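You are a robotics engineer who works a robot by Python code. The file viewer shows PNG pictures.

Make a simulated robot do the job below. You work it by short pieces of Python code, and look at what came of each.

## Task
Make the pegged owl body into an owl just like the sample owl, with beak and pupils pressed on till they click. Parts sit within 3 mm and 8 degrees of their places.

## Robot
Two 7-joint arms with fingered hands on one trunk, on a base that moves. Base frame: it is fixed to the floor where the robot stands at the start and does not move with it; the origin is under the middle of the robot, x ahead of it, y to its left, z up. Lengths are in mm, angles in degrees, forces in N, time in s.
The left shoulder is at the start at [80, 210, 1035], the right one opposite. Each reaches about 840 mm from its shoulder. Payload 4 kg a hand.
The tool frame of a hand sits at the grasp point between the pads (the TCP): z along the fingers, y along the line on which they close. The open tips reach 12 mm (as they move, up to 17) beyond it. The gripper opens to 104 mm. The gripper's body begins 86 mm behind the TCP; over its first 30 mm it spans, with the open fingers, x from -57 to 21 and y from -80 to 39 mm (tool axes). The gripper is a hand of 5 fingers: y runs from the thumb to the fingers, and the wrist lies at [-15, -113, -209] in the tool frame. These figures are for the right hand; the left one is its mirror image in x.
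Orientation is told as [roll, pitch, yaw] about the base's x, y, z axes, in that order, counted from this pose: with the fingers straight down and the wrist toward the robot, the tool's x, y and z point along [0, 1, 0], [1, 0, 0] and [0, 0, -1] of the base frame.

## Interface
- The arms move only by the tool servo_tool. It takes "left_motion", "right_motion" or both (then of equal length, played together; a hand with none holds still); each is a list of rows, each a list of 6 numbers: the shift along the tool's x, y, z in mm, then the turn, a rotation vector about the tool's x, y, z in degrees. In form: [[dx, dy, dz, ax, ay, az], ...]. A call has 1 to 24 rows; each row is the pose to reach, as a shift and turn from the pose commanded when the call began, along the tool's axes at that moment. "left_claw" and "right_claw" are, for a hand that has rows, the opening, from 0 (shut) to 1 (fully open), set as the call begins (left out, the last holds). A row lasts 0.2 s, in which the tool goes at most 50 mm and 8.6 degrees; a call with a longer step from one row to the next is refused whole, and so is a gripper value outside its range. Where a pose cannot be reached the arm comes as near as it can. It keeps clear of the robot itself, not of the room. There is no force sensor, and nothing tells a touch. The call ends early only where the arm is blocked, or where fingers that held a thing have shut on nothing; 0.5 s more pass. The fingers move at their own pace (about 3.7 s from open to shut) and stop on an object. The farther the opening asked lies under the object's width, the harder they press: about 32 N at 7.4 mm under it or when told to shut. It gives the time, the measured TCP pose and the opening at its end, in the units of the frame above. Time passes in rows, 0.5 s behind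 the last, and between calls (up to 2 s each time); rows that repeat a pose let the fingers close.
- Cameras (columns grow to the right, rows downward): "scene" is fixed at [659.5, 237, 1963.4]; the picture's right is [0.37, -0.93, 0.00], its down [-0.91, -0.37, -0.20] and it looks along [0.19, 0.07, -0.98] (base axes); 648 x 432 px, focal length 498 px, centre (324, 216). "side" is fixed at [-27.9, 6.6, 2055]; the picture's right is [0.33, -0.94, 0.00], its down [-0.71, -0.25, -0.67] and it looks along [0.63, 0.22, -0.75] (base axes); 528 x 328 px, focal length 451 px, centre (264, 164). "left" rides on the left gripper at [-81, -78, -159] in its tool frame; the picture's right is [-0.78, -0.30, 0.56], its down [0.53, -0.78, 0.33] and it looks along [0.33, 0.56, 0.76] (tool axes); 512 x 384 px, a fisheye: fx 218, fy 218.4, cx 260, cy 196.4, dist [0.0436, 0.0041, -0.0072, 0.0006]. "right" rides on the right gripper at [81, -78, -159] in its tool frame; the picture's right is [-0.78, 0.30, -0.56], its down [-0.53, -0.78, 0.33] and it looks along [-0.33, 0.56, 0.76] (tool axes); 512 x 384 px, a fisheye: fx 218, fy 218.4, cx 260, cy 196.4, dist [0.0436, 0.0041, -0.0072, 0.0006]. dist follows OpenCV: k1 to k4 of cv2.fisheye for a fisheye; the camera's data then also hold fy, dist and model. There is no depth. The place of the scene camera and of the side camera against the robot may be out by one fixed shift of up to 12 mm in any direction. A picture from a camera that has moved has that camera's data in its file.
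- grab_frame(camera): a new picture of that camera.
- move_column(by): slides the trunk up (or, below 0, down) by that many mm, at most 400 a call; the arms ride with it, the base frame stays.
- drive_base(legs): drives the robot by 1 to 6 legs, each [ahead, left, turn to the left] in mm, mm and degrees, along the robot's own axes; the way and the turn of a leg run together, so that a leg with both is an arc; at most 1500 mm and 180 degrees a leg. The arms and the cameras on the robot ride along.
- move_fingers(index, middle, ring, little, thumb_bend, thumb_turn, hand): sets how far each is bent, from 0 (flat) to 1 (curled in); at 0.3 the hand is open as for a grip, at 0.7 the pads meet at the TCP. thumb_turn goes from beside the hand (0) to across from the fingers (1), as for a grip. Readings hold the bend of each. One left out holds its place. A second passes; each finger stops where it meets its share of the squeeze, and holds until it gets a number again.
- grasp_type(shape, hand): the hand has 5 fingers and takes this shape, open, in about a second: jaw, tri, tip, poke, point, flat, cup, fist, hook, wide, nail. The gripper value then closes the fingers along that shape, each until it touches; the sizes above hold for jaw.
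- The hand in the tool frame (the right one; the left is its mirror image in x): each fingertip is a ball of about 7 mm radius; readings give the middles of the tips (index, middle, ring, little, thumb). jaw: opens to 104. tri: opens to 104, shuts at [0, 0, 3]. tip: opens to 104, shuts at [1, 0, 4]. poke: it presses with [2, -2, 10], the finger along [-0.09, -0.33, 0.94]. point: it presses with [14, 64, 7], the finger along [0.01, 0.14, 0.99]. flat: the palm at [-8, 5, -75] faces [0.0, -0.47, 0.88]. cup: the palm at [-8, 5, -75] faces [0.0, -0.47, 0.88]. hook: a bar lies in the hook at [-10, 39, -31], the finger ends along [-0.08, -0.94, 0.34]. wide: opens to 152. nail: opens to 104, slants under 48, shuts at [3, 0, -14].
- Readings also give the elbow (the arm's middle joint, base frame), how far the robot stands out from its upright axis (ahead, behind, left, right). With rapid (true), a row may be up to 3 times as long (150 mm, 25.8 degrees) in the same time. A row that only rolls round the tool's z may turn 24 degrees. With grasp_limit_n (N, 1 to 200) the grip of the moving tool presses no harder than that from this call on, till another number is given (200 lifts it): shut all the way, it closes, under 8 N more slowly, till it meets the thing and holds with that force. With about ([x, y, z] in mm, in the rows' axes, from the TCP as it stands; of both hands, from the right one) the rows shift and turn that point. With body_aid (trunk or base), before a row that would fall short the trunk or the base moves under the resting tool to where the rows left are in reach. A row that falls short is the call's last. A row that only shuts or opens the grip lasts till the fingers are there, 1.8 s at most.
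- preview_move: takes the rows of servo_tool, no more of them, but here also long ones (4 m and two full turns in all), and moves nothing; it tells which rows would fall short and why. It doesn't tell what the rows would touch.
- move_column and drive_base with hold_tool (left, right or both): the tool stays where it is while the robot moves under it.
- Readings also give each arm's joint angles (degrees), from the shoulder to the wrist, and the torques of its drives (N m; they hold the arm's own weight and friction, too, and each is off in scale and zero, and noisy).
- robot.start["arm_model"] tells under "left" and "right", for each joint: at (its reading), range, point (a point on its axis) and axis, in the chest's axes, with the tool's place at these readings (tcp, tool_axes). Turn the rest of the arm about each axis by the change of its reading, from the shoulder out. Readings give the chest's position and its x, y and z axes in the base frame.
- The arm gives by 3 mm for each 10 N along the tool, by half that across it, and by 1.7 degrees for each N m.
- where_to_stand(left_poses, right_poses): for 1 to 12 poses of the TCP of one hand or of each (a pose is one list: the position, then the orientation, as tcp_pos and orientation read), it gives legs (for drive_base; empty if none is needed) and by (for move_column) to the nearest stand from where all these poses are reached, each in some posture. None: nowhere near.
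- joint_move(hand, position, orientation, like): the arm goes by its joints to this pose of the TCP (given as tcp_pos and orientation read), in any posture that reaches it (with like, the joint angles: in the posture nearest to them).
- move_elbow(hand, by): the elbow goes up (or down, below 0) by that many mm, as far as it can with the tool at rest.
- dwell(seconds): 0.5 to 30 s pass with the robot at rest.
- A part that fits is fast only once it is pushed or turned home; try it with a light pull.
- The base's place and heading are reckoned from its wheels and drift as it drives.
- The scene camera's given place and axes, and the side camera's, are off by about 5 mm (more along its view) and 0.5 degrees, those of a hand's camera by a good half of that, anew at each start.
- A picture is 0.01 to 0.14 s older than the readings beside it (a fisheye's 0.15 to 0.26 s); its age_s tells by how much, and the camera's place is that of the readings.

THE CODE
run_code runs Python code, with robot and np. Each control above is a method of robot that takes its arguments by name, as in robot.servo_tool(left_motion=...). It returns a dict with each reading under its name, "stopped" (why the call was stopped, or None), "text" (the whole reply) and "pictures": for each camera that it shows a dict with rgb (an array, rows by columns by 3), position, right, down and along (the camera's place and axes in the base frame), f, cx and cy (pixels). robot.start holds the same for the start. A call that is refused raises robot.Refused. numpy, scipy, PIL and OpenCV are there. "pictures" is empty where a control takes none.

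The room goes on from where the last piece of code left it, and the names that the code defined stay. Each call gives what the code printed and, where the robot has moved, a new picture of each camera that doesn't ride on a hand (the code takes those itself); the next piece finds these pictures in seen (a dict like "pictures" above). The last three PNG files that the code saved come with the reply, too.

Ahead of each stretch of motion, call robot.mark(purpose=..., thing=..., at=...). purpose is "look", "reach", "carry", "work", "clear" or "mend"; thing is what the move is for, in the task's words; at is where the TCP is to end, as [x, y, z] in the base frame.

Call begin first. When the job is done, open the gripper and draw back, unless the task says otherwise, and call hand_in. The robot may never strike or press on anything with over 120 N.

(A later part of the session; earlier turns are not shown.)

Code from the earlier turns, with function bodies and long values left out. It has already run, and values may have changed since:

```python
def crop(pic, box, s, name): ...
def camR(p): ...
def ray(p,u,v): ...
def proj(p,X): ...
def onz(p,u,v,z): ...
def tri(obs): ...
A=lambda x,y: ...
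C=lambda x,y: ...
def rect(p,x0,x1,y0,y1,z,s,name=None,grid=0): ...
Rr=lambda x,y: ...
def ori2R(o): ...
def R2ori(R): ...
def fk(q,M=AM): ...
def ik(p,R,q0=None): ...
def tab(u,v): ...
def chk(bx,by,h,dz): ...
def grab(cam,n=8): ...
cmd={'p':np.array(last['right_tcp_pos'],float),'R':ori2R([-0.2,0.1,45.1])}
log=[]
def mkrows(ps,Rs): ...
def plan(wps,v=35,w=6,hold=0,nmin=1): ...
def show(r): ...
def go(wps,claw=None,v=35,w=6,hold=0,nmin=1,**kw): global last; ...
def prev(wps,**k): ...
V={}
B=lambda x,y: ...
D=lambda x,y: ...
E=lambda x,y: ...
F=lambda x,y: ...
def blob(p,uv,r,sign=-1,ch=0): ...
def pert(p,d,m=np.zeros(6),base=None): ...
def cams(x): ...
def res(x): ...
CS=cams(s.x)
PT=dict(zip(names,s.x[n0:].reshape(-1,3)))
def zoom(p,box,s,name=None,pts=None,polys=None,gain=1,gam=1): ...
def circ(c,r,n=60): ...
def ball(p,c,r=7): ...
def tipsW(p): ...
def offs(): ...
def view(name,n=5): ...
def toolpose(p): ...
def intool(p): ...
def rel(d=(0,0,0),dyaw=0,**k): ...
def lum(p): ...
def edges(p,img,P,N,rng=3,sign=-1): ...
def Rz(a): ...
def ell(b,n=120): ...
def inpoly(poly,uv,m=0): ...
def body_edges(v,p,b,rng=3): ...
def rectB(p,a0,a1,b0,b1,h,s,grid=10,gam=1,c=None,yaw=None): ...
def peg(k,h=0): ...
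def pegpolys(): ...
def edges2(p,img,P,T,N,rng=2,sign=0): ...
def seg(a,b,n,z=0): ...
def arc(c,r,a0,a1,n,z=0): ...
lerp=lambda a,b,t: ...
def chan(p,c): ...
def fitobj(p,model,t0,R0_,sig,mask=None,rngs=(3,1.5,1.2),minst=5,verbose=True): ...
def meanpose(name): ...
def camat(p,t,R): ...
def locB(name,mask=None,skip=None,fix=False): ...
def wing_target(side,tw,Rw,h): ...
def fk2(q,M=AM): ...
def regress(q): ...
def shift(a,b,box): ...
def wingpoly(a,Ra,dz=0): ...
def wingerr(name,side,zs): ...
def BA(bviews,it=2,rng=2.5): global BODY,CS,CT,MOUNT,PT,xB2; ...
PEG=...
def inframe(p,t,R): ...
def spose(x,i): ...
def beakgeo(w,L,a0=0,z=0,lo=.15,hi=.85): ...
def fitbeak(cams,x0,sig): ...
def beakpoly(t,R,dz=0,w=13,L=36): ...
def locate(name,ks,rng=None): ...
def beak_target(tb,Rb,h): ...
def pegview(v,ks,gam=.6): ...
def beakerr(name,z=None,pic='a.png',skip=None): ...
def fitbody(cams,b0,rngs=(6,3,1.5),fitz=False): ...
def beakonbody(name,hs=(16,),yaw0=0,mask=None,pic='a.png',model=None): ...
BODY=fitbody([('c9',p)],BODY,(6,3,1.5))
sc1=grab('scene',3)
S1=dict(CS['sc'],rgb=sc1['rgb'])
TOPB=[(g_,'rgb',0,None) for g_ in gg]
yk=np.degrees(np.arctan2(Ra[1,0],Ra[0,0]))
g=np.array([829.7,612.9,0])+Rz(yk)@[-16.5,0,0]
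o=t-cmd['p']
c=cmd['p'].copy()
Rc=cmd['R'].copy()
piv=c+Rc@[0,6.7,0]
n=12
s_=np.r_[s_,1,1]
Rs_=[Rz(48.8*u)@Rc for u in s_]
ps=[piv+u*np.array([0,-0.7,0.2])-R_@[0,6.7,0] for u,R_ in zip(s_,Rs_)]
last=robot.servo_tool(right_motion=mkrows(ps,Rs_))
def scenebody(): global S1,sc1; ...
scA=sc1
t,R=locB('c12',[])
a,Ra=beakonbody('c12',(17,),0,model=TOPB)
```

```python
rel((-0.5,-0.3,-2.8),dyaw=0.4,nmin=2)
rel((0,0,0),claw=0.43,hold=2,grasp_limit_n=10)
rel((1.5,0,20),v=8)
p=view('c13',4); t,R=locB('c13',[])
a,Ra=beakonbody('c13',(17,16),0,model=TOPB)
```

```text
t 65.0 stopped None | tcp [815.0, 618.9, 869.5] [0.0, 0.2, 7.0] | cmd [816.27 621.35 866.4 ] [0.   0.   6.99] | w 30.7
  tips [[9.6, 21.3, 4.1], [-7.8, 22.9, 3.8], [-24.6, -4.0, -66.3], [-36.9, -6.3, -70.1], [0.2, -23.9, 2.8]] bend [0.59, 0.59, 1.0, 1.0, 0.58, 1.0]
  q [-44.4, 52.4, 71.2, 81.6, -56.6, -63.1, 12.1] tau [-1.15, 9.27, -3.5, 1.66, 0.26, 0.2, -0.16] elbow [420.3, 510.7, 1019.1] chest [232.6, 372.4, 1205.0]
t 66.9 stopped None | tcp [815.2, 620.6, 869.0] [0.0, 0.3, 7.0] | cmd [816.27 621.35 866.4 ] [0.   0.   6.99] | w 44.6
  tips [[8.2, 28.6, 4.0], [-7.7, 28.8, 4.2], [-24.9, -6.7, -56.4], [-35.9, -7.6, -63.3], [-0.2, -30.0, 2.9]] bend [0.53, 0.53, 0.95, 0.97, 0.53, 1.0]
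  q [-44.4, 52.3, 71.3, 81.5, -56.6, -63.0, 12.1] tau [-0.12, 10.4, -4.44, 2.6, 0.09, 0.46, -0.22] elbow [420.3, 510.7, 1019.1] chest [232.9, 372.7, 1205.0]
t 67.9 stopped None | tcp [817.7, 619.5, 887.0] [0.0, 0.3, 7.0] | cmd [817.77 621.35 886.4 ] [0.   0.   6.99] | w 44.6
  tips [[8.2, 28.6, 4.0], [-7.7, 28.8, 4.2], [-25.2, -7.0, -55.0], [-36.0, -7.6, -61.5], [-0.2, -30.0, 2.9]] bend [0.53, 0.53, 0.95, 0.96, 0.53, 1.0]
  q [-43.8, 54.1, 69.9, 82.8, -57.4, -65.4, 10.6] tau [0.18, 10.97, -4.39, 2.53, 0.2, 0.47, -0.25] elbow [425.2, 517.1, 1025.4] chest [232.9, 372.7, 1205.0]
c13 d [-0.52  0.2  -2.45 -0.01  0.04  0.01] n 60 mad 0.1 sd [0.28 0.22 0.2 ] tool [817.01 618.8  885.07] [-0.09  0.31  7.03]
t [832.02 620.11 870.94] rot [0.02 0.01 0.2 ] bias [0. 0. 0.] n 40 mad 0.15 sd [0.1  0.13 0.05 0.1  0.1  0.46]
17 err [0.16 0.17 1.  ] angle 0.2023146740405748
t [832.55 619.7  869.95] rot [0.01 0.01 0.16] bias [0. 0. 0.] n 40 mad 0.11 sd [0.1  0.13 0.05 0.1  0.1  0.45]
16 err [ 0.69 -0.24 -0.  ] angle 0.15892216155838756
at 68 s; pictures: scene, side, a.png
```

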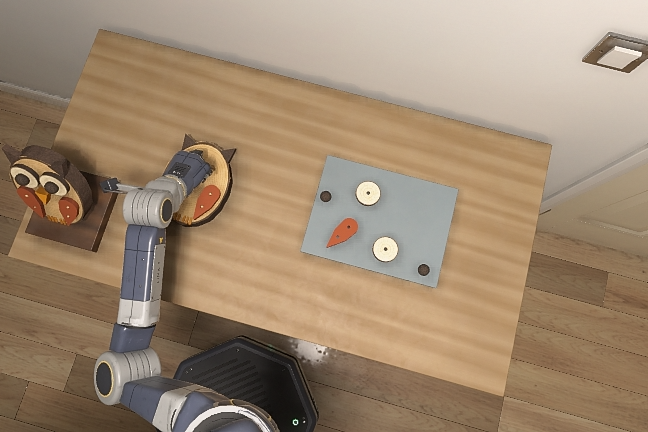

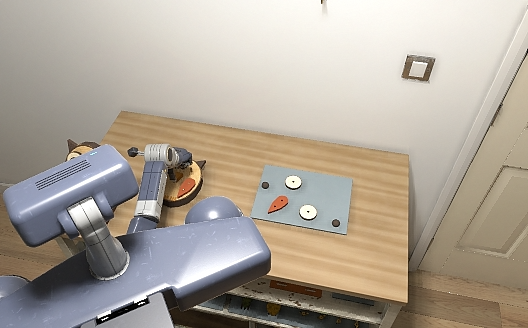

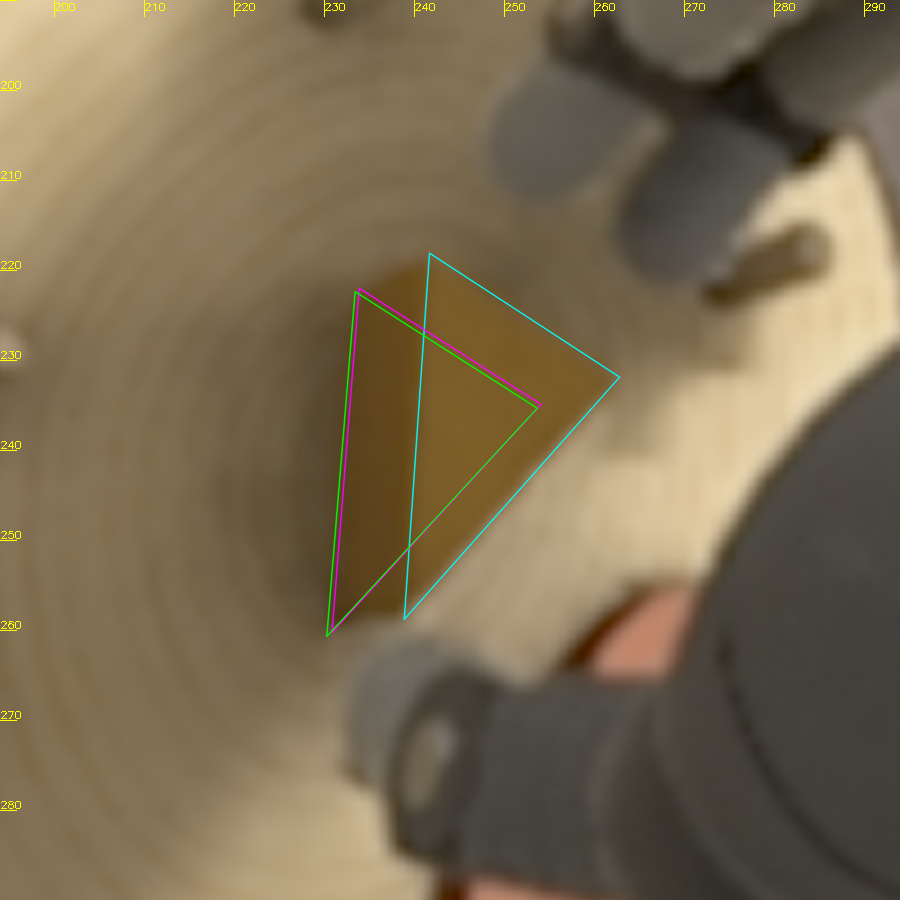

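```python
g=peg('k')+Rz(BODY[3])@[-1.5,0,0]
robot.mark(purpose="work", thing="beak", at=[float(g[0]),float(g[1]),880])
d=g-t
rel((d[0],d[1],0),dyaw=-1.5,claw=0.0,hold=7,grasp_limit_n=15)
rel((0,0,-14),v=2.5,hold=2)
p=view('c14',4); t,R=locB('c14',[])
zoom(CS['c14'],(190,170,310,300),8,'a.png',polys=[beakpoly(a,Ra),beakpoly(a,Ra,-16)],gam=.6);
```

```text
t 70.0 stopped None | tcp [820.1, 619.7, 887.7] [-0.1, 0.2, 5.6] | cmd [822.03 621.48 886.4 ] [0.   0.   5.49] | w 0.0
  tips [[8.5, 3.4, 4.5], [-7.9, 4.4, 3.8], [-25.3, -6.8, -56.2], [-36.0, -7.6, -61.5], [-0.4, -7.4, 2.9]] bend [0.71, 0.71, 0.95, 0.96, 0.7, 1.0]
  q [-43.1, 54.6, 69.4, 81.6, -58.9, -65.4, 12.7] tau [-0.16, 10.87, -4.24, 2.5, 0.11, 0.49, -0.2] elbow [426.8, 519.4, 1027.7] chest [232.9, 372.7, 1205.0]
t 71.9 stopped None | tcp [821.0, 620.3, 882.0] [0.3, -0.4, 5.7] | cmd [822.03 621.48 872.4 ] [0.   0.   5.49] | w 0.0
  tips [[8.2, 2.0, 2.7], [-8.6, 0.8, 2.9], [-24.9, -4.9, -64.9], [-37.4, -4.9, -69.7], [-0.7, -3.7, 1.5]] bend [0.71, 0.71, 1.0, 1.0, 0.72, 1.0]
  q [-43.2, 54.5, 70.5, 81.0, -58.6, -63.6, 12.9] tau [1.17, 5.56, 0.47, -0.46, -0.25, -0.95, -0.42] elbow [424.9, 521.2, 1024.8] chest [230.0, 371.2, 1205.5]
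c14 d [ 0.58  0.46 -0.97 -0.    0.03  0.01] n 61 mad 0.09 sd [0.25 0.21 0.18] tool [821.79 620.22 881.49] [ 0.24 -0.37  5.69]
at 72 s; pictures: scene, side, a.png
```

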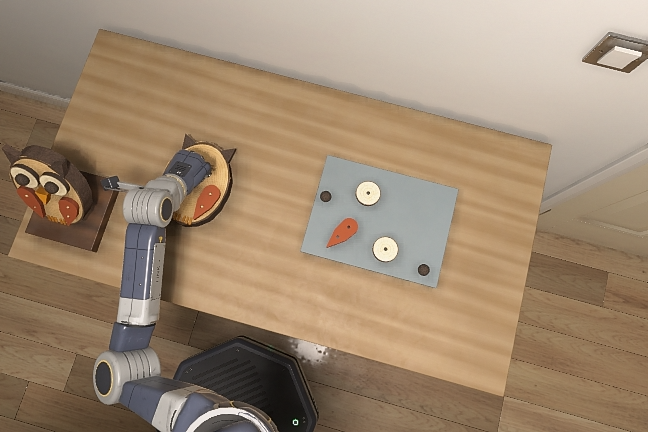

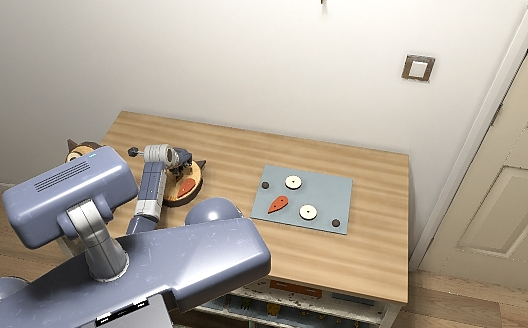

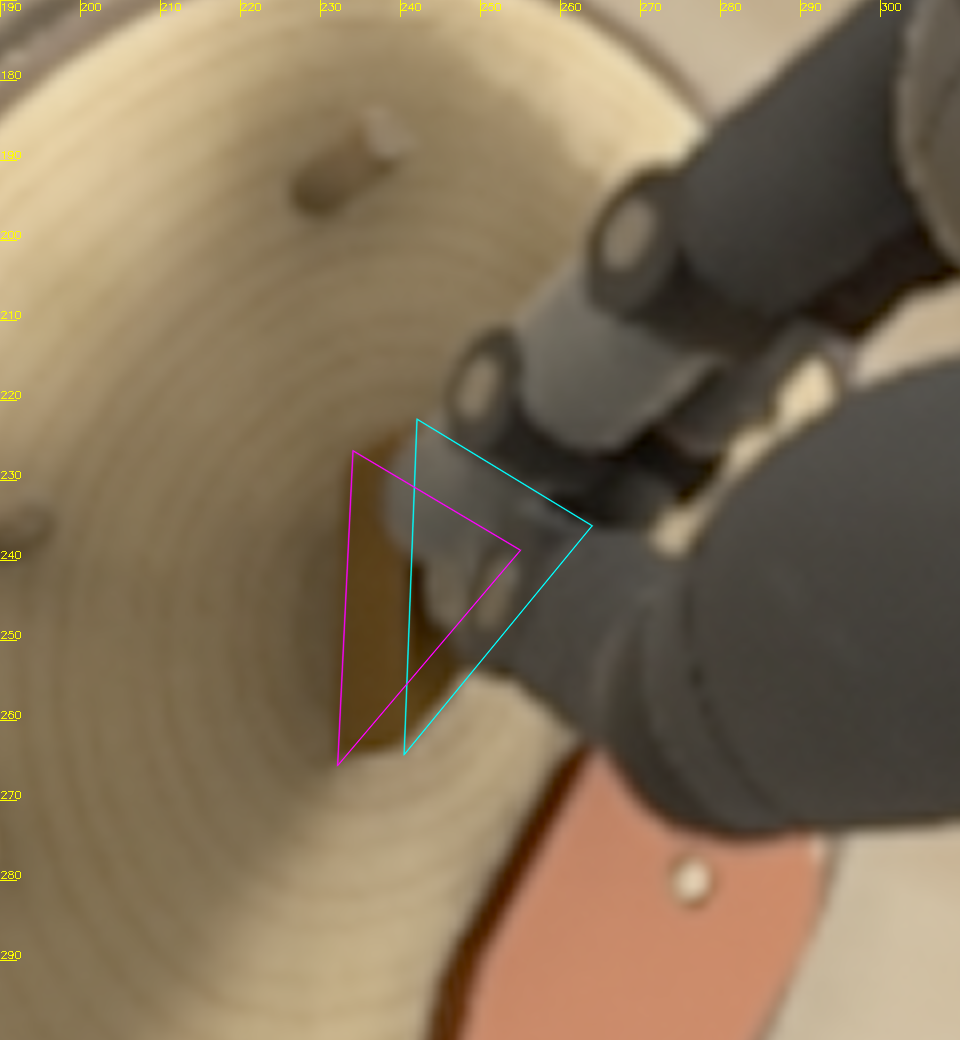

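```python
def force(rd,ref):
    p,R,pts,ax=fk2(rd['right_joint angles']); J=np.array([np.cross(ax[i],(p+R@[0,0,10]-pts[i])/1000) for i in range(7)])
    dt=np.array(rd['right_joint torques'])-np.array(ref['right_joint torques']); w=np.array([.4,.4,.3,.3,.1,.1,.1])
    F=np.linalg.lstsq(-J/w[:,None],dt/w,rcond=None)[0]; return np.array(rd['chest axes']).T@F, dt+J@F
ref=log[-2][2]; print(force(last,ref))
print(force(log[6][2],log[5][2]))
```

```text
(array([-1.63,  1.56, 14.32]), array([ 0.18,  0.24,  0.12, -0.  ,  0.02, -0.01, -0.03]))
(array([0.99, 1.18, 3.73]), array([-0.29, -0.04,  0.24,  0.22, -0.  ,  0.02,  0.03]))
at 72 s; pictures: none, as the robot has not moved
```

```python
rel((-0.6,-0.6,-10),v=2.5,hold=2)
print(force(last,ref))
p=view('c15',4); t,R=locB('c15',[])
zoom(CS['c15'],(190,170,310,300),8,'a.png',polys=[beakpoly(a,Ra),beakpoly(a,Ra,-16)],gam=.6);
```

```text
t 73.4 stopped None | tcp [820.8, 620.4, 881.8] [0.7, -1.1, 5.6] | cmd [821.43 620.88 862.4 ] [0.   0.   5.49] | w 0.0
  tips [[8.2, 2.0, 2.7], [-8.6, 0.8, 2.9], [-24.9, -4.9, -64.9], [-37.4, -4.9, -69.7], [-0.7, -3.7, 1.5]] bend [0.71, 0.72, 1.0, 1.0, 0.72, 1.0]
  q [-43.3, 54.0, 70.5, 80.8, -58.3, -62.7, 13.5] tau [-0.06, -0.55, 5.25, -5.73, 0.29, -2.95, -0.5] elbow [424.4, 516.5, 1022.7] chest [228.5, 370.6, 1204.8]
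(array([-1.56, -0.52, 32.2 ]), array([-0.22, -0.22, -0.14, -0.06, -0.03,  0.01, -0.01]))
c15 d [ 0.7   0.04 -0.19 -0.01  0.02  0.02] n 61 mad 0.1 sd [0.25 0.22 0.18] tool [821.63 620.32 881.44] [ 0.63 -1.07  5.64]
at 73 s; pictures: scene, side, a.png
```

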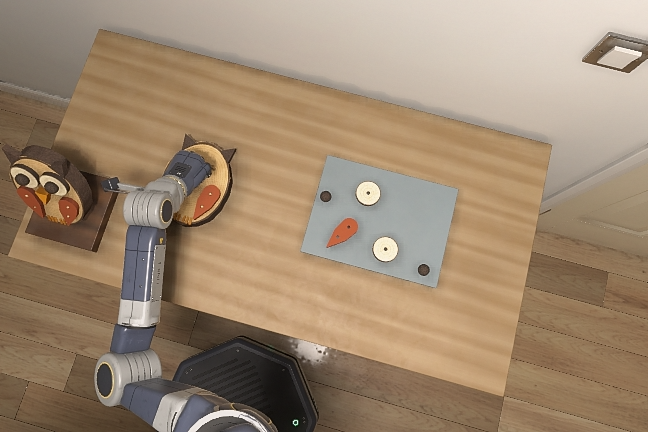

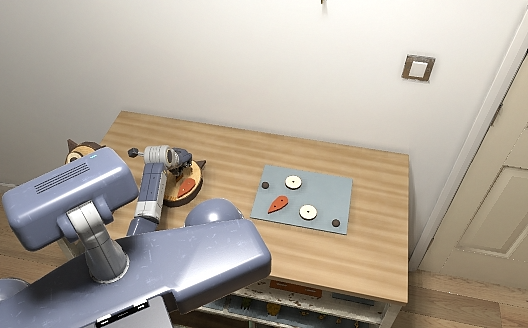

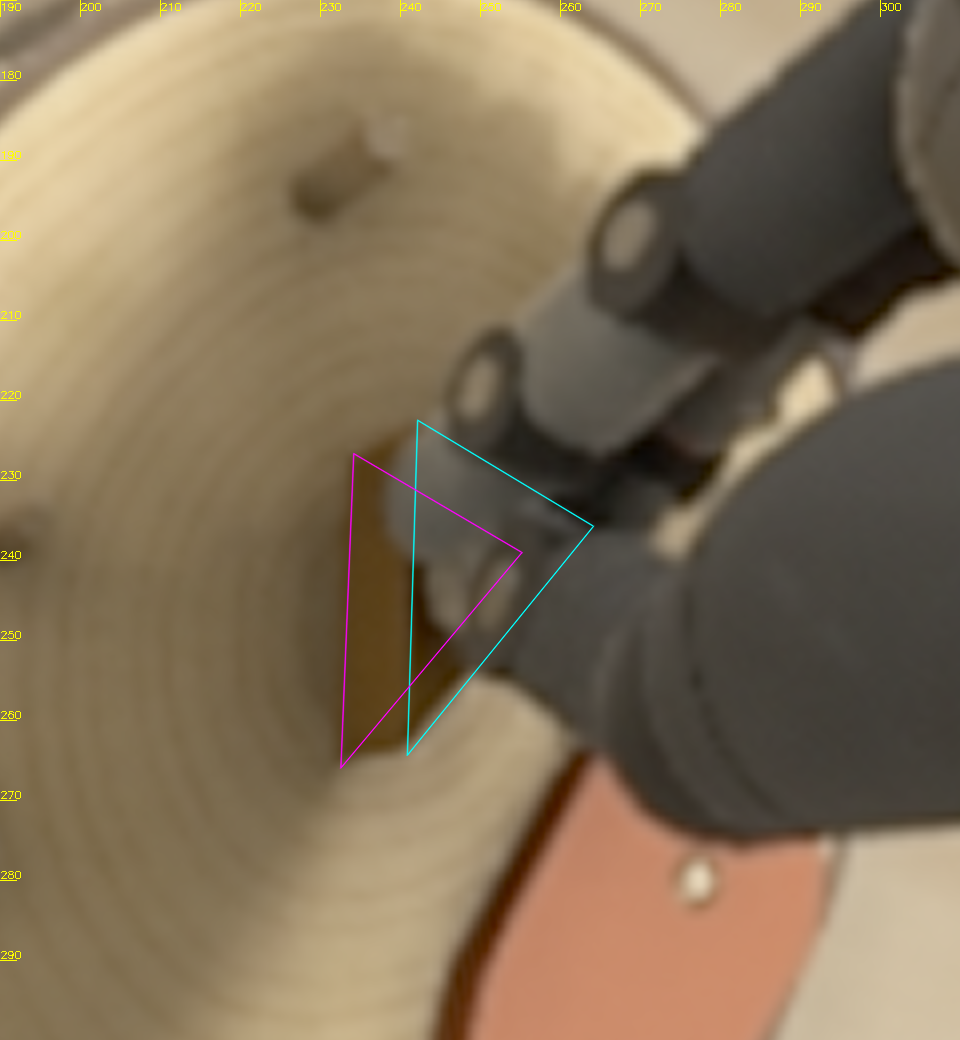

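```python
rel((0.3,0.3,23),v=8)
rel((-5.2,-0.3,0),dyaw=1.0,claw=0.43,hold=6,grasp_limit_n=10)
p=view('c16',4); t,R=locB('c16',[])
a,Ra=beakonbody('c16',(17,16),0,model=TOPB)
print((beakpoly(a,Ra)-t)@R); bs=scenebody()
```

```text
t 74.7 stopped None | tcp [820.1, 617.6, 887.4] [-0.1, 0.2, 5.5] | cmd [821.73 621.18 885.4 ] [0.   0.   5.49] | w 0.0
  tips [[8.1, 1.2, 4.3], [-8.6, 0.8, 2.9], [-24.9, -4.9, -64.9], [-37.4, -4.9, -69.7], [-0.4, -4.3, 2.1]] bend [0.71, 0.72, 1.0, 1.0, 0.72, 1.0]
  q [-43.2, 54.9, 69.7, 81.9, -59.0, -65.3, 12.3] tau [0.16, 11.09, -4.59, 2.36, -0.01, 0.35, -0.2] elbow [428.3, 519.7, 1028.1] chest [231.8, 372.6, 1203.7]
t 76.1 stopped None | tcp [815.3, 618.7, 886.8] [-0.2, 0.3, 6.6] | cmd [816.53 620.88 885.4 ] [0.   0.   6.49] | w 44.9
  tips [[8.7, 29.1, 4.0], [-7.6, 30.6, 4.4], [-24.7, -7.2, -55.9], [-36.2, -8.0, -62.0], [1.1, -29.9, 3.1]] bend [0.53, 0.53, 0.95, 0.96, 0.52, 1.0]
  q [-44.2, 54.3, 70.0, 82.9, -58.1, -65.5, 11.3] tau [-0.09, 10.72, -4.42, 2.54, 0.12, 0.46, -0.2] elbow [420.9, 517.4, 1026.4] chest [231.9, 372.8, 1203.8]
c16 d [ 0.5   0.23 -1.07 -0.    0.01  0.  ] n 60 mad 0.08 sd [0.23 0.22 0.19] tool [816.1  617.81 886.34] [-0.27  0.25  6.59]
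t [831.64 620.41 870.94] rot [0.01 0.01 0.44] bias [0. 0. 0.] n 40 mad 0.2 sd [0.12 0.14 0.05 0.1  0.1  0.51]
17 err [-0.22  0.43  1.  ] angle 0.43512754332516135
t [832.16 620.01 869.95] rot [0.   0.01 0.41] bias [0. 0. 0.] n 40 mad 0.19 sd [0.11 0.14 0.05 0.1  0.1  0.49]
16 err [ 0.29  0.03 -0.  ] angle 0.40944840718008013
[[-12.57  16.07  16.38]
 [ 13.42  16.47  16.25]
 [  0.98 -19.73  16.46]]
body [816.86 618.03 853.95   5.27  94.67  72.98] n 72 mad 0.09459031309234427
at 76 s; pictures: scene, side, a.png
```

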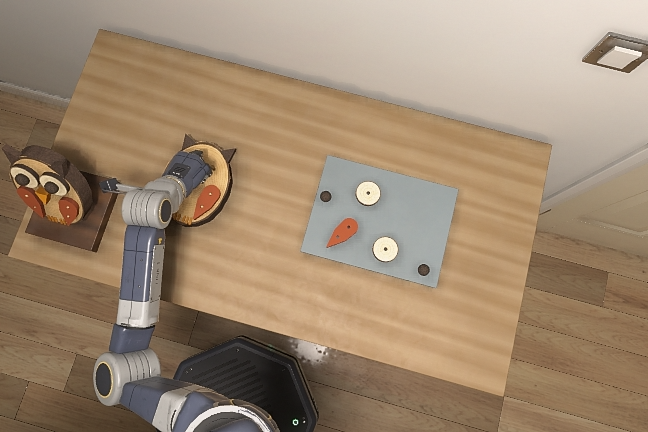

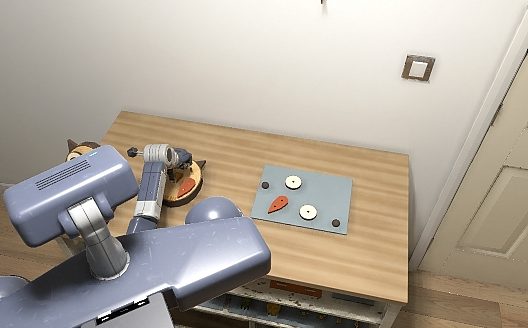

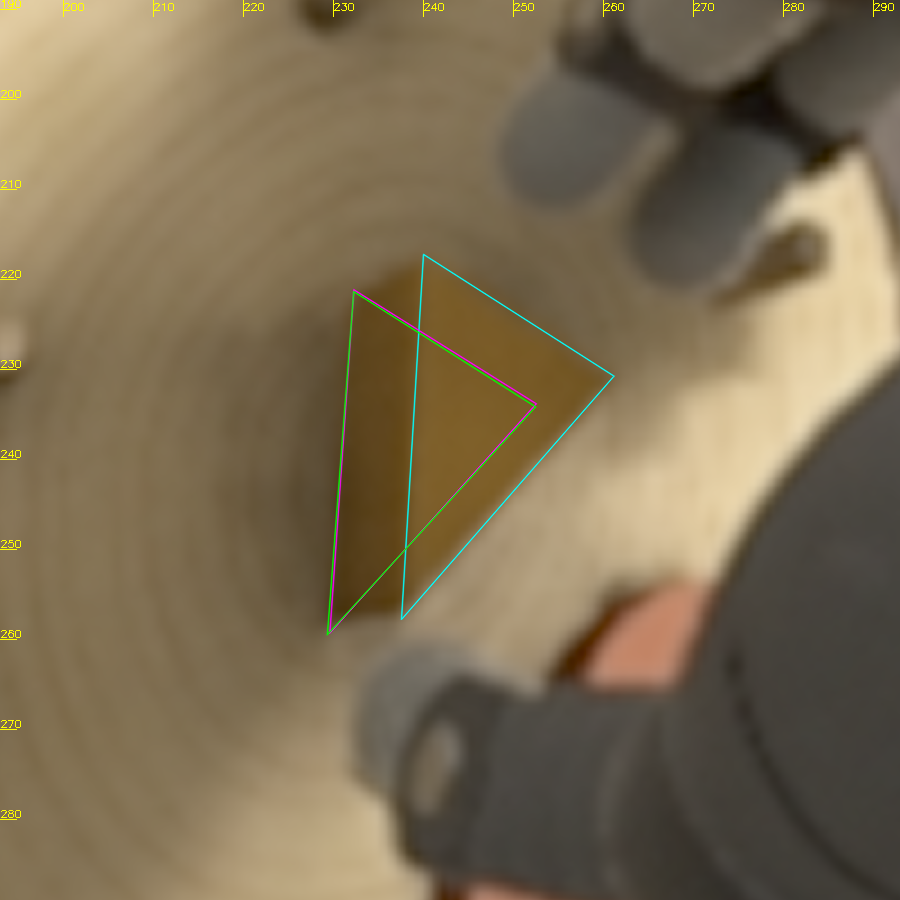

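```python
rel((0,0.4,-17.5),v=7)
rel((0,0,0),claw=0.0,grasp_limit_n=6,hold=4); ref=last
p=view('c17',4); t1,R=locB('c17',[]); a,Ra=beakonbody('c17',(16,),0,model=TOPB,pic='b.png')
rel((0,0,4),v=2,hold=2); print('F',force(last,ref))
p=view('c18',4); t,R=locB('c18',[]); a,Ra=beakonbody('c18',(16,),0,model=TOPB)
print(t-t1)
```

```text
t 77.2 stopped None | tcp [814.8, 620.2, 869.4] [-0.2, 0.3, 6.6] | cmd [816.53 621.28 867.9 ] [0.   0.   6.49] | w 44.9
  tips [[8.7, 29.1, 4.0], [-7.6, 30.6, 4.4], [-25.1, -6.9, -54.7], [-36.2, -8.0, -62.0], [1.1, -29.9, 3.1]] bend [0.53, 0.53, 0.95, 0.96, 0.52, 1.0]
  q [-44.4, 52.3, 70.7, 81.4, -57.2, -63.6, 13.1] tau [-0.57, 9.99, -4.26, 3.04, 0.17, 0.56, -0.26] elbow [420.4, 512.1, 1014.3] chest [231.9, 372.8, 1203.8]
t 79.3 stopped None | tcp [815.0, 620.3, 869.6] [-0.2, 0.3, 6.6] | cmd [816.53 621.28 867.9 ] [0.   0.   6.49] | w 31.9
  tips [[7.4, 22.0, 4.2], [-8.0, 23.2, 3.0], [-24.5, -5.7, -63.4], [-35.7, -7.1, -69.3], [-0.1, -23.6, 2.9]] bend [0.58, 0.58, 1.0, 1.0, 0.58, 1.0]
  q [-44.3, 52.4, 70.6, 81.3, -57.3, -63.6, 13.1] tau [-0.09, 11.61, -4.75, 2.75, 0.16, 0.67, -0.17] elbow [420.7, 510.0, 1017.5] chest [231.9, 372.7, 1203.8]
c17 d [ 0.74 -0.37 -1.23 -0.01  0.01  0.  ] n 60 mad 0.1 sd [0.21 0.2  0.17] tool [815.69 619.52 868.02] [-0.28  0.27  6.61]
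t [832.33 619.81 869.95] rot [0.01 0.01 0.03] bias [0. 0. 0.] n 38 mad 0.15 sd [0.1  0.15 0.05 0.1  0.1  0.51]
16 err [ 0.46 -0.11 -0.  ] angle 0.030220111461506605
t 80.6 stopped None | tcp [815.4, 620.1, 872.0] [-0.2, 0.3, 6.6] | cmd [816.53 621.28 871.9 ] [0.   0.   6.49] | w 31.8
  tips [[8.3, 22.8, 3.9], [-8.0, 23.2, 3.0], [-24.7, -4.2, -65.7], [-36.8, -4.5, -70.8], [-0.1, -23.6, 2.9]] bend [0.58, 0.58, 1.0, 1.0, 0.58, 1.0]
  q [-44.5, 52.6, 70.5, 81.8, -57.3, -64.1, 12.8] tau [-0.51, 12.08, -5.67, 3.32, 0.06, 0.74, -0.16] elbow [420.7, 510.0, 1017.5] chest [232.9, 372.7, 1204.4]
F (array([ 1.08,  0.5 , -2.84]), array([-0.24, -0.33, -0.26, -0.11, -0.04,  0.01,  0.01]))
c18 d [ 0.21 -0.68 -0.91 -0.01  0.03  0.01] n 60 mad 0.1 sd [0.23 0.21 0.18] tool [815.53 618.93 871.23] [-0.29  0.28  6.55]
t [832.33 619.79 869.94] rot [0.02 0.02 0.09] bias [0. 0. 0.] n 40 mad 0.21 sd [0.13 0.14 0.05 0.1  0.1  0.49]
16 err [ 0.46 -0.14 -0.01] angle 0.09449642766427413
[-0.16 -0.59  3.21]
at 81 s; pictures: scene, side, b.png, a.png
```

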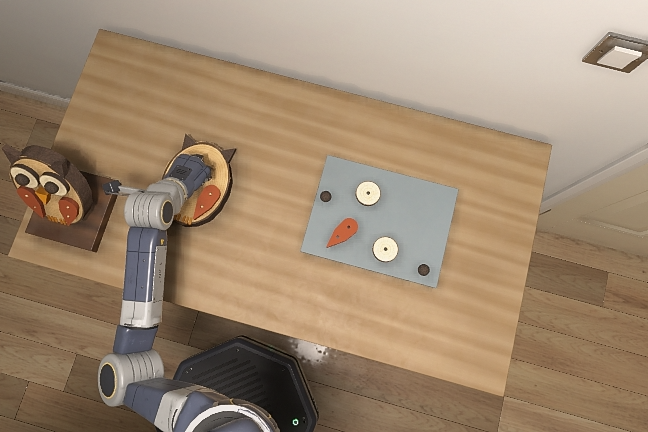

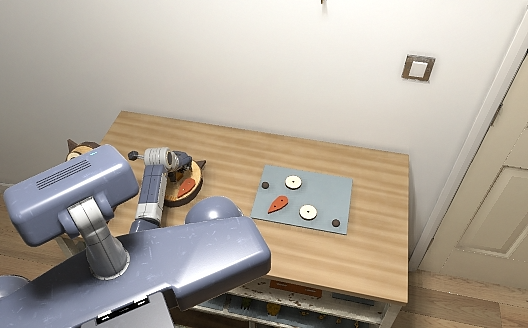

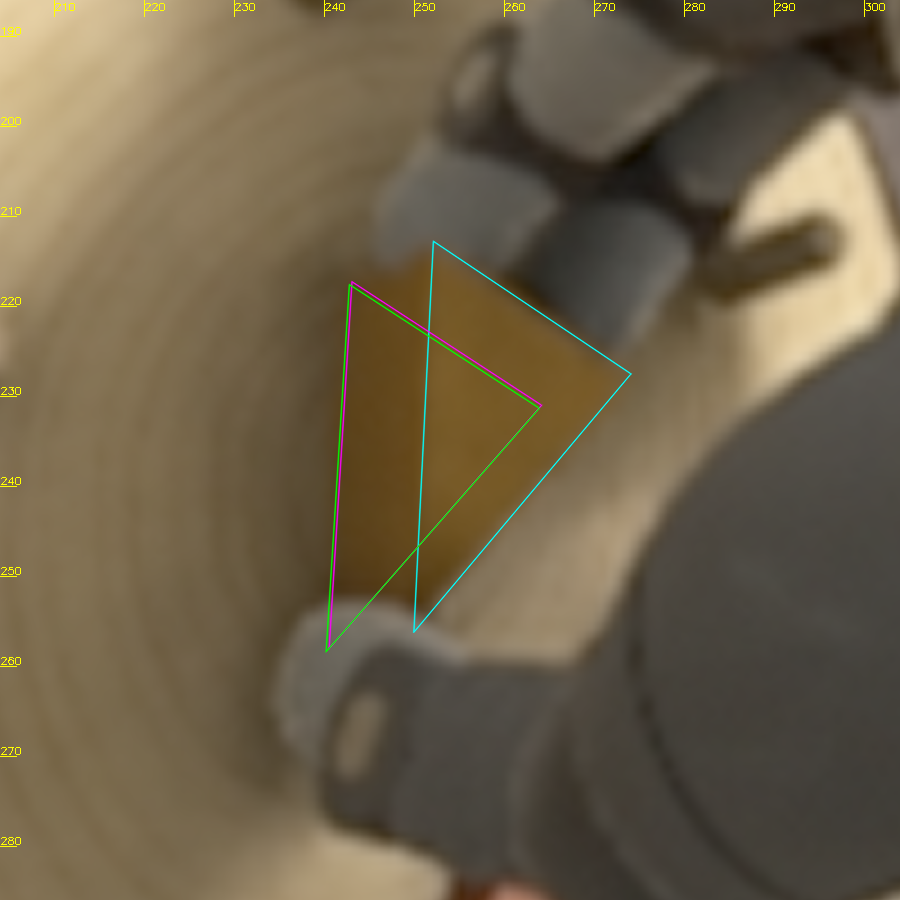

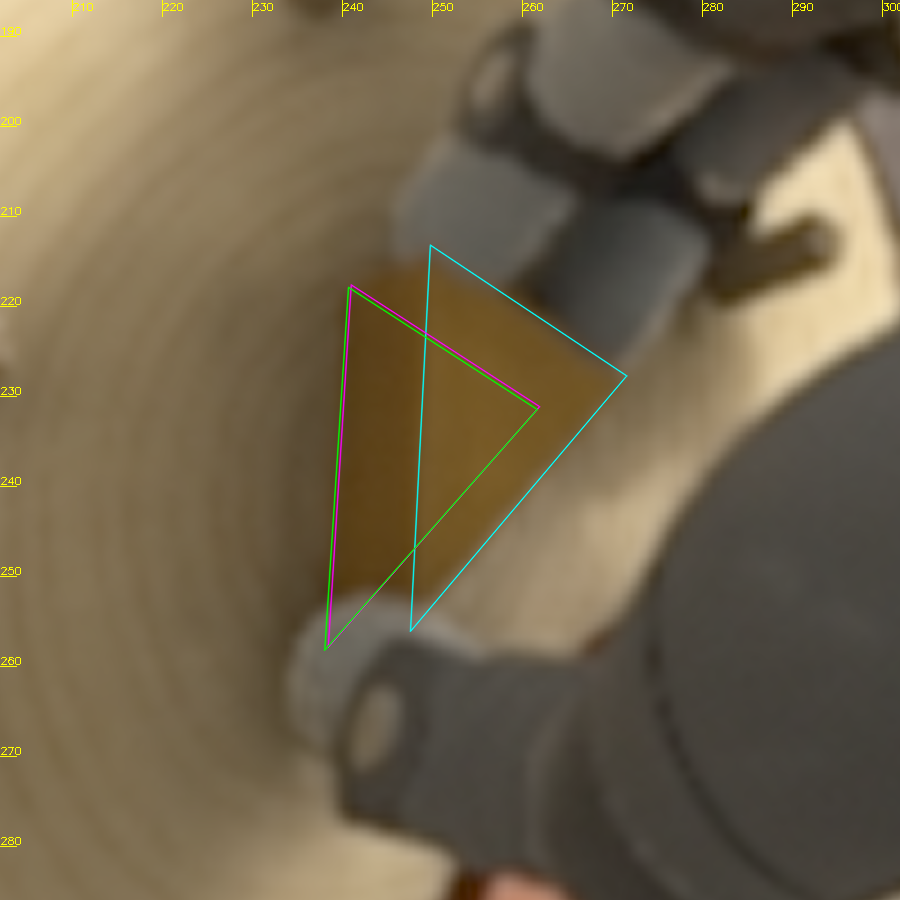

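```python
robot.mark(purpose="clear", thing="beak", at=[816,619,895])
rel((0,0,1),claw=0.42,hold=1,grasp_limit_n=10)
robot.mark(purpose="reach", thing="eye disc", at=[948,241,841])
c=cmd['p'].copy(); o=np.array([-2,-1.5,0.5])
wp=[[*(c+[0,0,24]),0,0,7],[850,520,915,0,0,22],[925,310,895,0,0,46],[PT['d1'][0]-o[0],PT['d1'][1]-o[1],858,0,0,52]]
go(wp,claw=0.68,v=35,w=6,hold=2)
p=view('d1',5); t,R=locate('d1',['w1a','w1b','d1','d2'])
crop(p,(0,0,512,384),2.5,'a.png')
```

```text
t 81.5 stopped None | tcp [814.6, 619.6, 874.9] [-0.2, 0.2, 6.6] | cmd [816.53 621.28 872.9 ] [0.   0.   6.49] | w 40.2
  tips [[8.9, 28.3, 4.2], [-7.6, 26.2, 4.3], [-24.7, -4.2, -65.7], [-36.8, -4.5, -70.8], [0.4, -28.2, 3.4]] bend [0.54, 0.54, 1.0, 1.0, 0.55, 1.0]
  q [-44.7, 53.4, 71.3, 82.1, -58.0, -63.7, 12.1] tau [0.21, 10.45, -4.56, 2.45, 0.14, 0.43, -0.2] elbow [420.3, 517.0, 1021.8] chest [231.7, 372.2, 1204.1]
t 86.1 stopped None | tcp [949.2, 240.3, 859.3] [-0.1, 0.1, 51.8] | cmd [950.2  242.87 858.  ] [ 0.  0. 52.] | w 70.5
  tips [[9.2, 42.3, 4.0], [-8.8, 43.1, 4.0], [-24.8, -6.9, -55.4], [-36.6, -8.8, -62.1], [-1.0, -42.7, 3.5]] bend [0.43, 0.43, 0.95, 0.96, 0.43, 0.99]
  q [32.4, 57.7, 66.0, 62.6, -13.6, -94.7, -90.8] tau [-0.35, 12.79, -2.74, 2.18, 1.1, -0.28, -0.19] elbow [676.0, 351.4, 1034.1] chest [233.4, 371.9, 1206.2]
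d1 [-0.99 -0.25 -1.29  0.    0.02 -0.  ] res [ 0.14 -0.2  -0.32  0.1  -0.01  0.14  0.02 -0.06] tool [949.02 240.21 857.75] [-0.15  0.13 51.88]
at 86 s; pictures: scene, side, a.png
```

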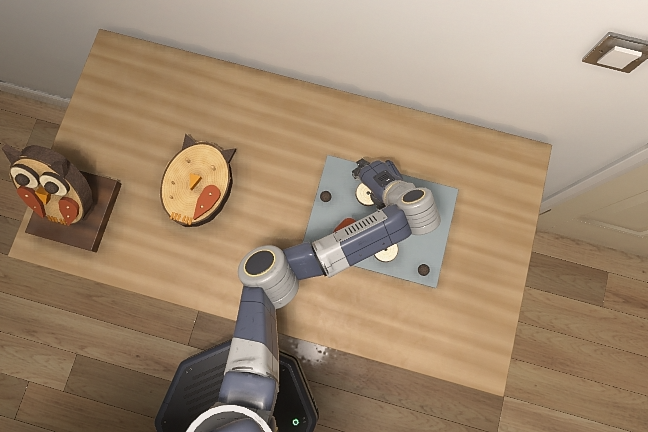

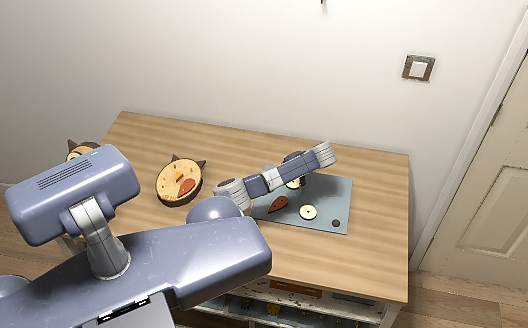

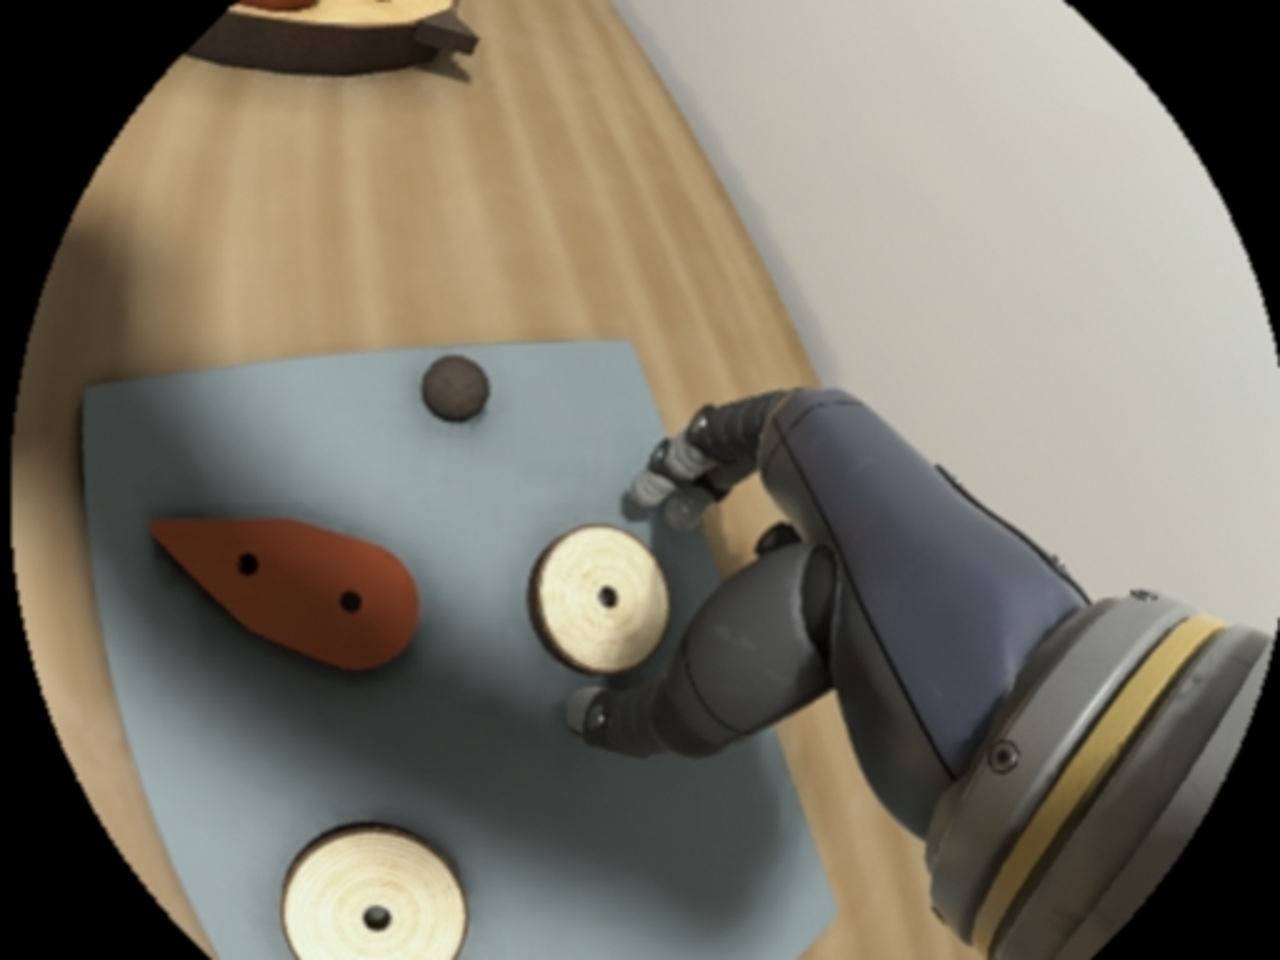

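```python
d=PT['d1']-t
rel((d[0]+0.5,d[1]+1.2,839.3-cmd['p'][2]),v=7); ref=log[-2][2]; print('F',force(last,ref)[0])
rel((0,0,0),claw=0.0,grasp_limit_n=9,hold=4); print('F',force(last,ref)[0])
p=view('d2',5); t,R=locate('d2',['w1a','w1b','d2'])
ZT=838.27; zd=t[2]-ZT
DISC=[(arc((0,0),27.4,0,360,72),'l',-1,0),(arc((0,0),4,0,360,20),'l',1,1)]
RD=np.array([[0,1,0],[1,0,0],[0,0,-1.]]).T
def handmask(p):
    q=intool(p); return [proj(q,ball(q,c,r_)) for c,r_ in zip(p['tips'][[0,1,4]],(7.5,7.5,9))]+[np.array([(240,268),(266,266),(272,248),(290,225),(320,215),(320,300),(240,300)])]
td,Rd=fitobj(intool(p),DISC,np.array([0,-2,zd]),RD,np.array([5,5,.05,.1,.1,.1]),mask=handmask(p),rngs=(4,2,1.2))
fitobj(intool(p),DISC,td,RD,np.array([5,5,3,3,3,.1]),mask=handmask(p))
zoom(intool(p),(195,170,310,300),8,'a.png',polys=[circ(td,27.4),circ(td,4)],gam=.8);
```

```text
t 87.2 stopped None | tcp [948.5, 244.5, 840.7] [0.0, 0.1, 51.8] | cmd [949.88 245.22 839.3 ] [ 0.  0. 52.] | w 70.5
  tips [[9.2, 42.3, 4.0], [-8.8, 43.1, 4.0], [-24.8, -6.9, -55.4], [-36.6, -8.8, -62.1], [-1.0, -42.7, 3.5]] bend [0.43, 0.43, 0.95, 0.96, 0.43, 0.99]
  q [32.1, 56.0, 66.5, 61.2, -12.6, -92.3, -91.2] tau [-0.78, 12.44, -2.32, 2.36, 1.03, -0.38, -0.26] elbow [670.8, 350.5, 1030.7] chest [233.5, 371.9, 1206.2]
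F [ 0.43 -0.16  0.35]
t 89.5 stopped None | tcp [948.4, 244.6, 841.0] [-0.1, 0.0, 51.8] | cmd [949.88 245.22 839.3 ] [ 0.  0. 52.] | w 49.2
  tips [[9.1, 30.9, 3.7], [-8.9, 31.9, 3.9], [-24.4, -7.5, -64.1], [-36.2, -7.3, -68.7], [-0.4, -34.9, 3.3]] bend [0.51, 0.51, 1.0, 1.0, 0.5, 1.0]
  q [32.1, 56.0, 66.5, 61.3, -12.5, -92.3, -91.3] tau [-0.08, 12.75, -2.92, 2.13, 0.93, -0.42, -0.23] elbow [670.8, 350.5, 1030.7] chest [233.4, 371.9, 1206.2]
F [ 0.89  0.34 -0.34]
d2 [ 1.02  0.88 -2.92  0.03 -0.01  1.73] res [-0.    1.28 -0.3  -0.11  0.26 -0.19] tool [948.87 248.3  838.14] [-0.13  0.08 53.61]
t [-1.24 -2.99 -0.13] rot [ 0.01  0.01 -0.  ] bias [-0.29 -0.13  0.  ] n 51 mad 0.1 sd [0.08 0.08 0.05 0.1  0.1  0.1 ]
t [-1.61 -2.67  0.6 ] rot [0.48 0.05 0.  ] bias [-0.08 -0.1   0.  ] n 51 mad 0.1 sd [0.82 0.77 1.67 0.72 0.7  0.1 ]
at 90 s; pictures: scene, side, a.png
```

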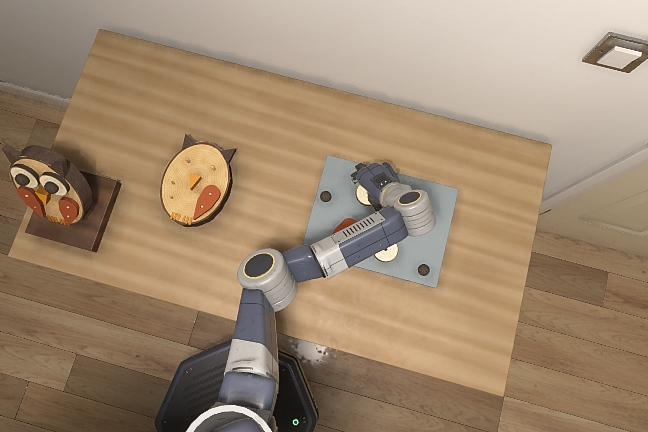

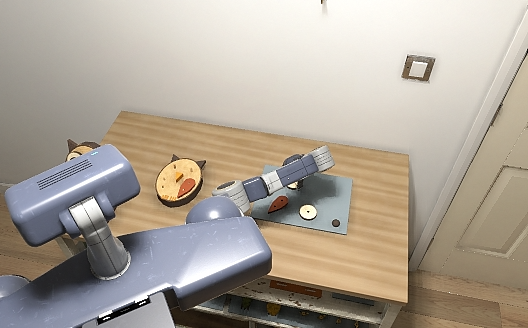

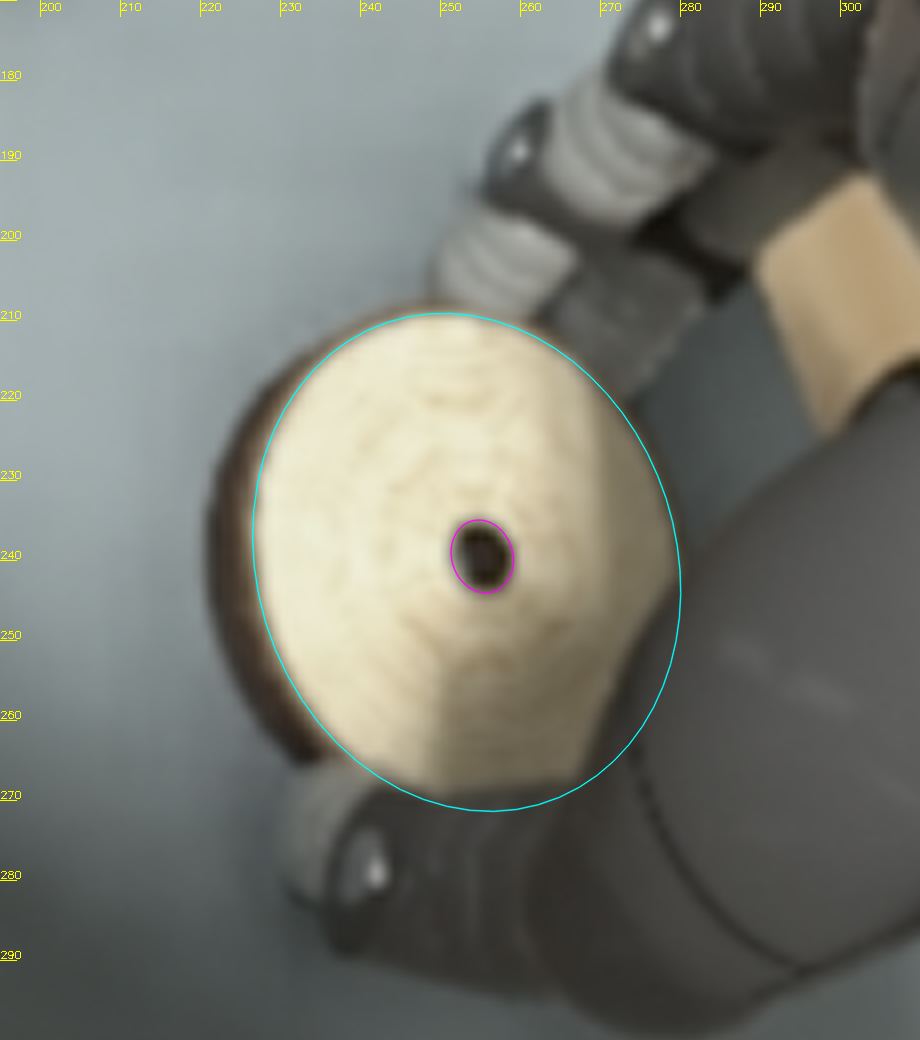

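```python
t,R=locate('d2',['w1a','w1b']); zd=t[2]-ZT; print(zd)
for v in ('d1','c1','a4'):
    fitobj(CS[v],DISC,PT['d1'],np.eye(3),np.array([5,5,.05,.1,.1,.1]))
zd=float(np.clip(zd,0.8,2.2))
td,Rd=fitobj(intool(V['d2']),DISC,np.array([-2,-2,zd]),RD,np.array([5,5,.05,.1,.1,.1]),mask=handmask(V['d2']))
bs=scenebody()
yw=60; tt=peg('eR',38)-ori2R([0,0,yw])@td; print(tt)
robot.mark(purpose="carry", thing="eye disc", at=[float(tt[0]),float(tt[1]),865])
c=cmd['p'].copy(); o=np.array([-0.5,-3,0.5])
go([[*(c+[0,0,22]),0,0,52]],v=9)
assert last['right_gripper_width']>45
go([[915,400,905,0,0,56],[*(tt-o+[8,-35,8]),0,0,yw],[*(tt-o),0,0,yw]],v=30,w=5,hold=2)
def discerr(name,k,zs=None,skip=None):
    global td
    p=view(name,5); q=intool(p); t,R=locB(name,[proj(q,circ(td+[0,0,4],33))],skip); out=[]
    for z in (zs or [zd]):
        a,Ra=fitobj(q,DISC,onz(q,*proj(q,td)[0],z),RD,np.array([5,5,.05,.1,.1,.1]),mask=handmask(p),minst=3)
        e=t+R@a-peg(k); print('err',e); out.append(e)
    fitobj(q,DISC,a,RD,np.array([5,5,3,3,3,.1]),mask=handmask(p),minst=3)
    zoom(CS[name],(150,140,330,320),6,'a.png',polys=[circ(t+R@a,27.4),ell(BODY)[0],circ(peg(k,20),2)],pts=[peg(j) for j in PEG],gam=.8)
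    return out[0]
e=discerr('d3','eR')
```

```text
d2 [ 0.02  0.15 -0.41 -0.   -0.    0.02] res [ 0.   -0.13 -0.    0.12] tool [948.24 244.26 840.64] [-0.15  0.1  51.9 ]
2.3721218682560448
t [948.03 241.47 838.31] rot [ 0.01 -0.03  0.  ] bias [-0.03 -0.09  0.  ] n 92 mad 0.08 sd [0.06 0.05 0.05 0.1  0.1  0.1 ]
t [948.22 241.34 838.31] rot [-0.01  0.02 -0.  ] bias [ 0.03 -0.14  0.  ] n 92 mad 0.07 sd [0.05 0.05 0.05 0.1  0.1  0.1 ]
t [948.11 241.29 838.31] rot [ 0.04 -0.02 -0.  ] bias [ 0.   -0.16  0.  ] n 92 mad 0.1 sd [0.06 0.06 0.05 0.11 0.1  0.1 ]
t [-2.37 -1.91  2.2 ] rot [ 0.01  0.01 -0.  ] bias [ 0.1  -0.08  0.  ] n 51 mad 0.11 sd [0.08 0.08 0.05 0.1  0.1  0.1 ]
body [816.71 618.1  853.95   4.94  94.67  72.98] n 103 mad 0.09596793578187827
[861.98 594.32 894.15]
t 90.5 stopped None | tcp [949.8, 244.6, 860.7] [-0.1, 0.1, 51.8] | cmd [949.88 245.22 861.3 ] [ 0.  0. 52.] | w 49.0
  tips [[9.1, 30.9, 3.7], [-8.9, 31.9, 3.9], [-24.4, -4.2, -66.0], [-37.0, -6.3, -69.7], [-0.4, -34.9, 3.3]] bend [0.52, 0.51, 1.0, 1.0, 0.5, 1.0]
  q [31.9, 57.5, 65.3, 63.3, -13.1, -95.2, -90.1] tau [-0.36, 12.9, -2.73, 2.28, 1.1, -0.39, -0.21] elbow [675.5, 353.6, 1035.8] chest [233.4, 371.9, 1206.2]
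t 94.6 stopped None | tcp [861.2, 594.4, 896.6] [0.1, 0.0, 59.9] | cmd [862.48 597.32 893.65] [ 0.  0. 60.] | w 49.0
  tips [[9.1, 30.9, 3.7], [-8.9, 31.9, 3.9], [-24.4, -4.2, -66.0], [-37.0, -6.3, -69.7], [-0.4, -34.9, 3.3]] bend [0.52, 0.51, 1.0, 1.0, 0.5, 1.0]
  q [-18.9, 55.3, 64.7, 77.2, -17.6, -83.3, -58.8] tau [0.17, 12.64, -3.7, 2.02, 0.92, 0.0, -0.25] elbow [528.3, 500.1, 1027.6] chest [232.8, 371.7, 1207.3]
d3 d [-0.44  0.59 -0.78  0.02 -0.02  0.06] n 64 mad 0.1 sd [0.28 0.24 0.19] tool [860.84 594.89 894.66] [ 0.01  0.01 60.01]
t [-2.18 -2.05  2.2 ] rot [ 0.02  0.02 -0.  ] bias [-0.06 -0.08  0.  ] n 52 mad 0.15 sd [0.08 0.08 0.05 0.1  0.1  0.1 ]
err [-1.37  0.55 38.51]
t [-1.95 -2.35  1.6 ] rot [0.52 0.6  0.  ] bias [ 0.03 -0.09  0.  ] n 51 mad 0.11 sd [0.81 0.76 1.66 0.76 0.69 0.1 ]
at 95 s; pictures: scene, side, a.png
```

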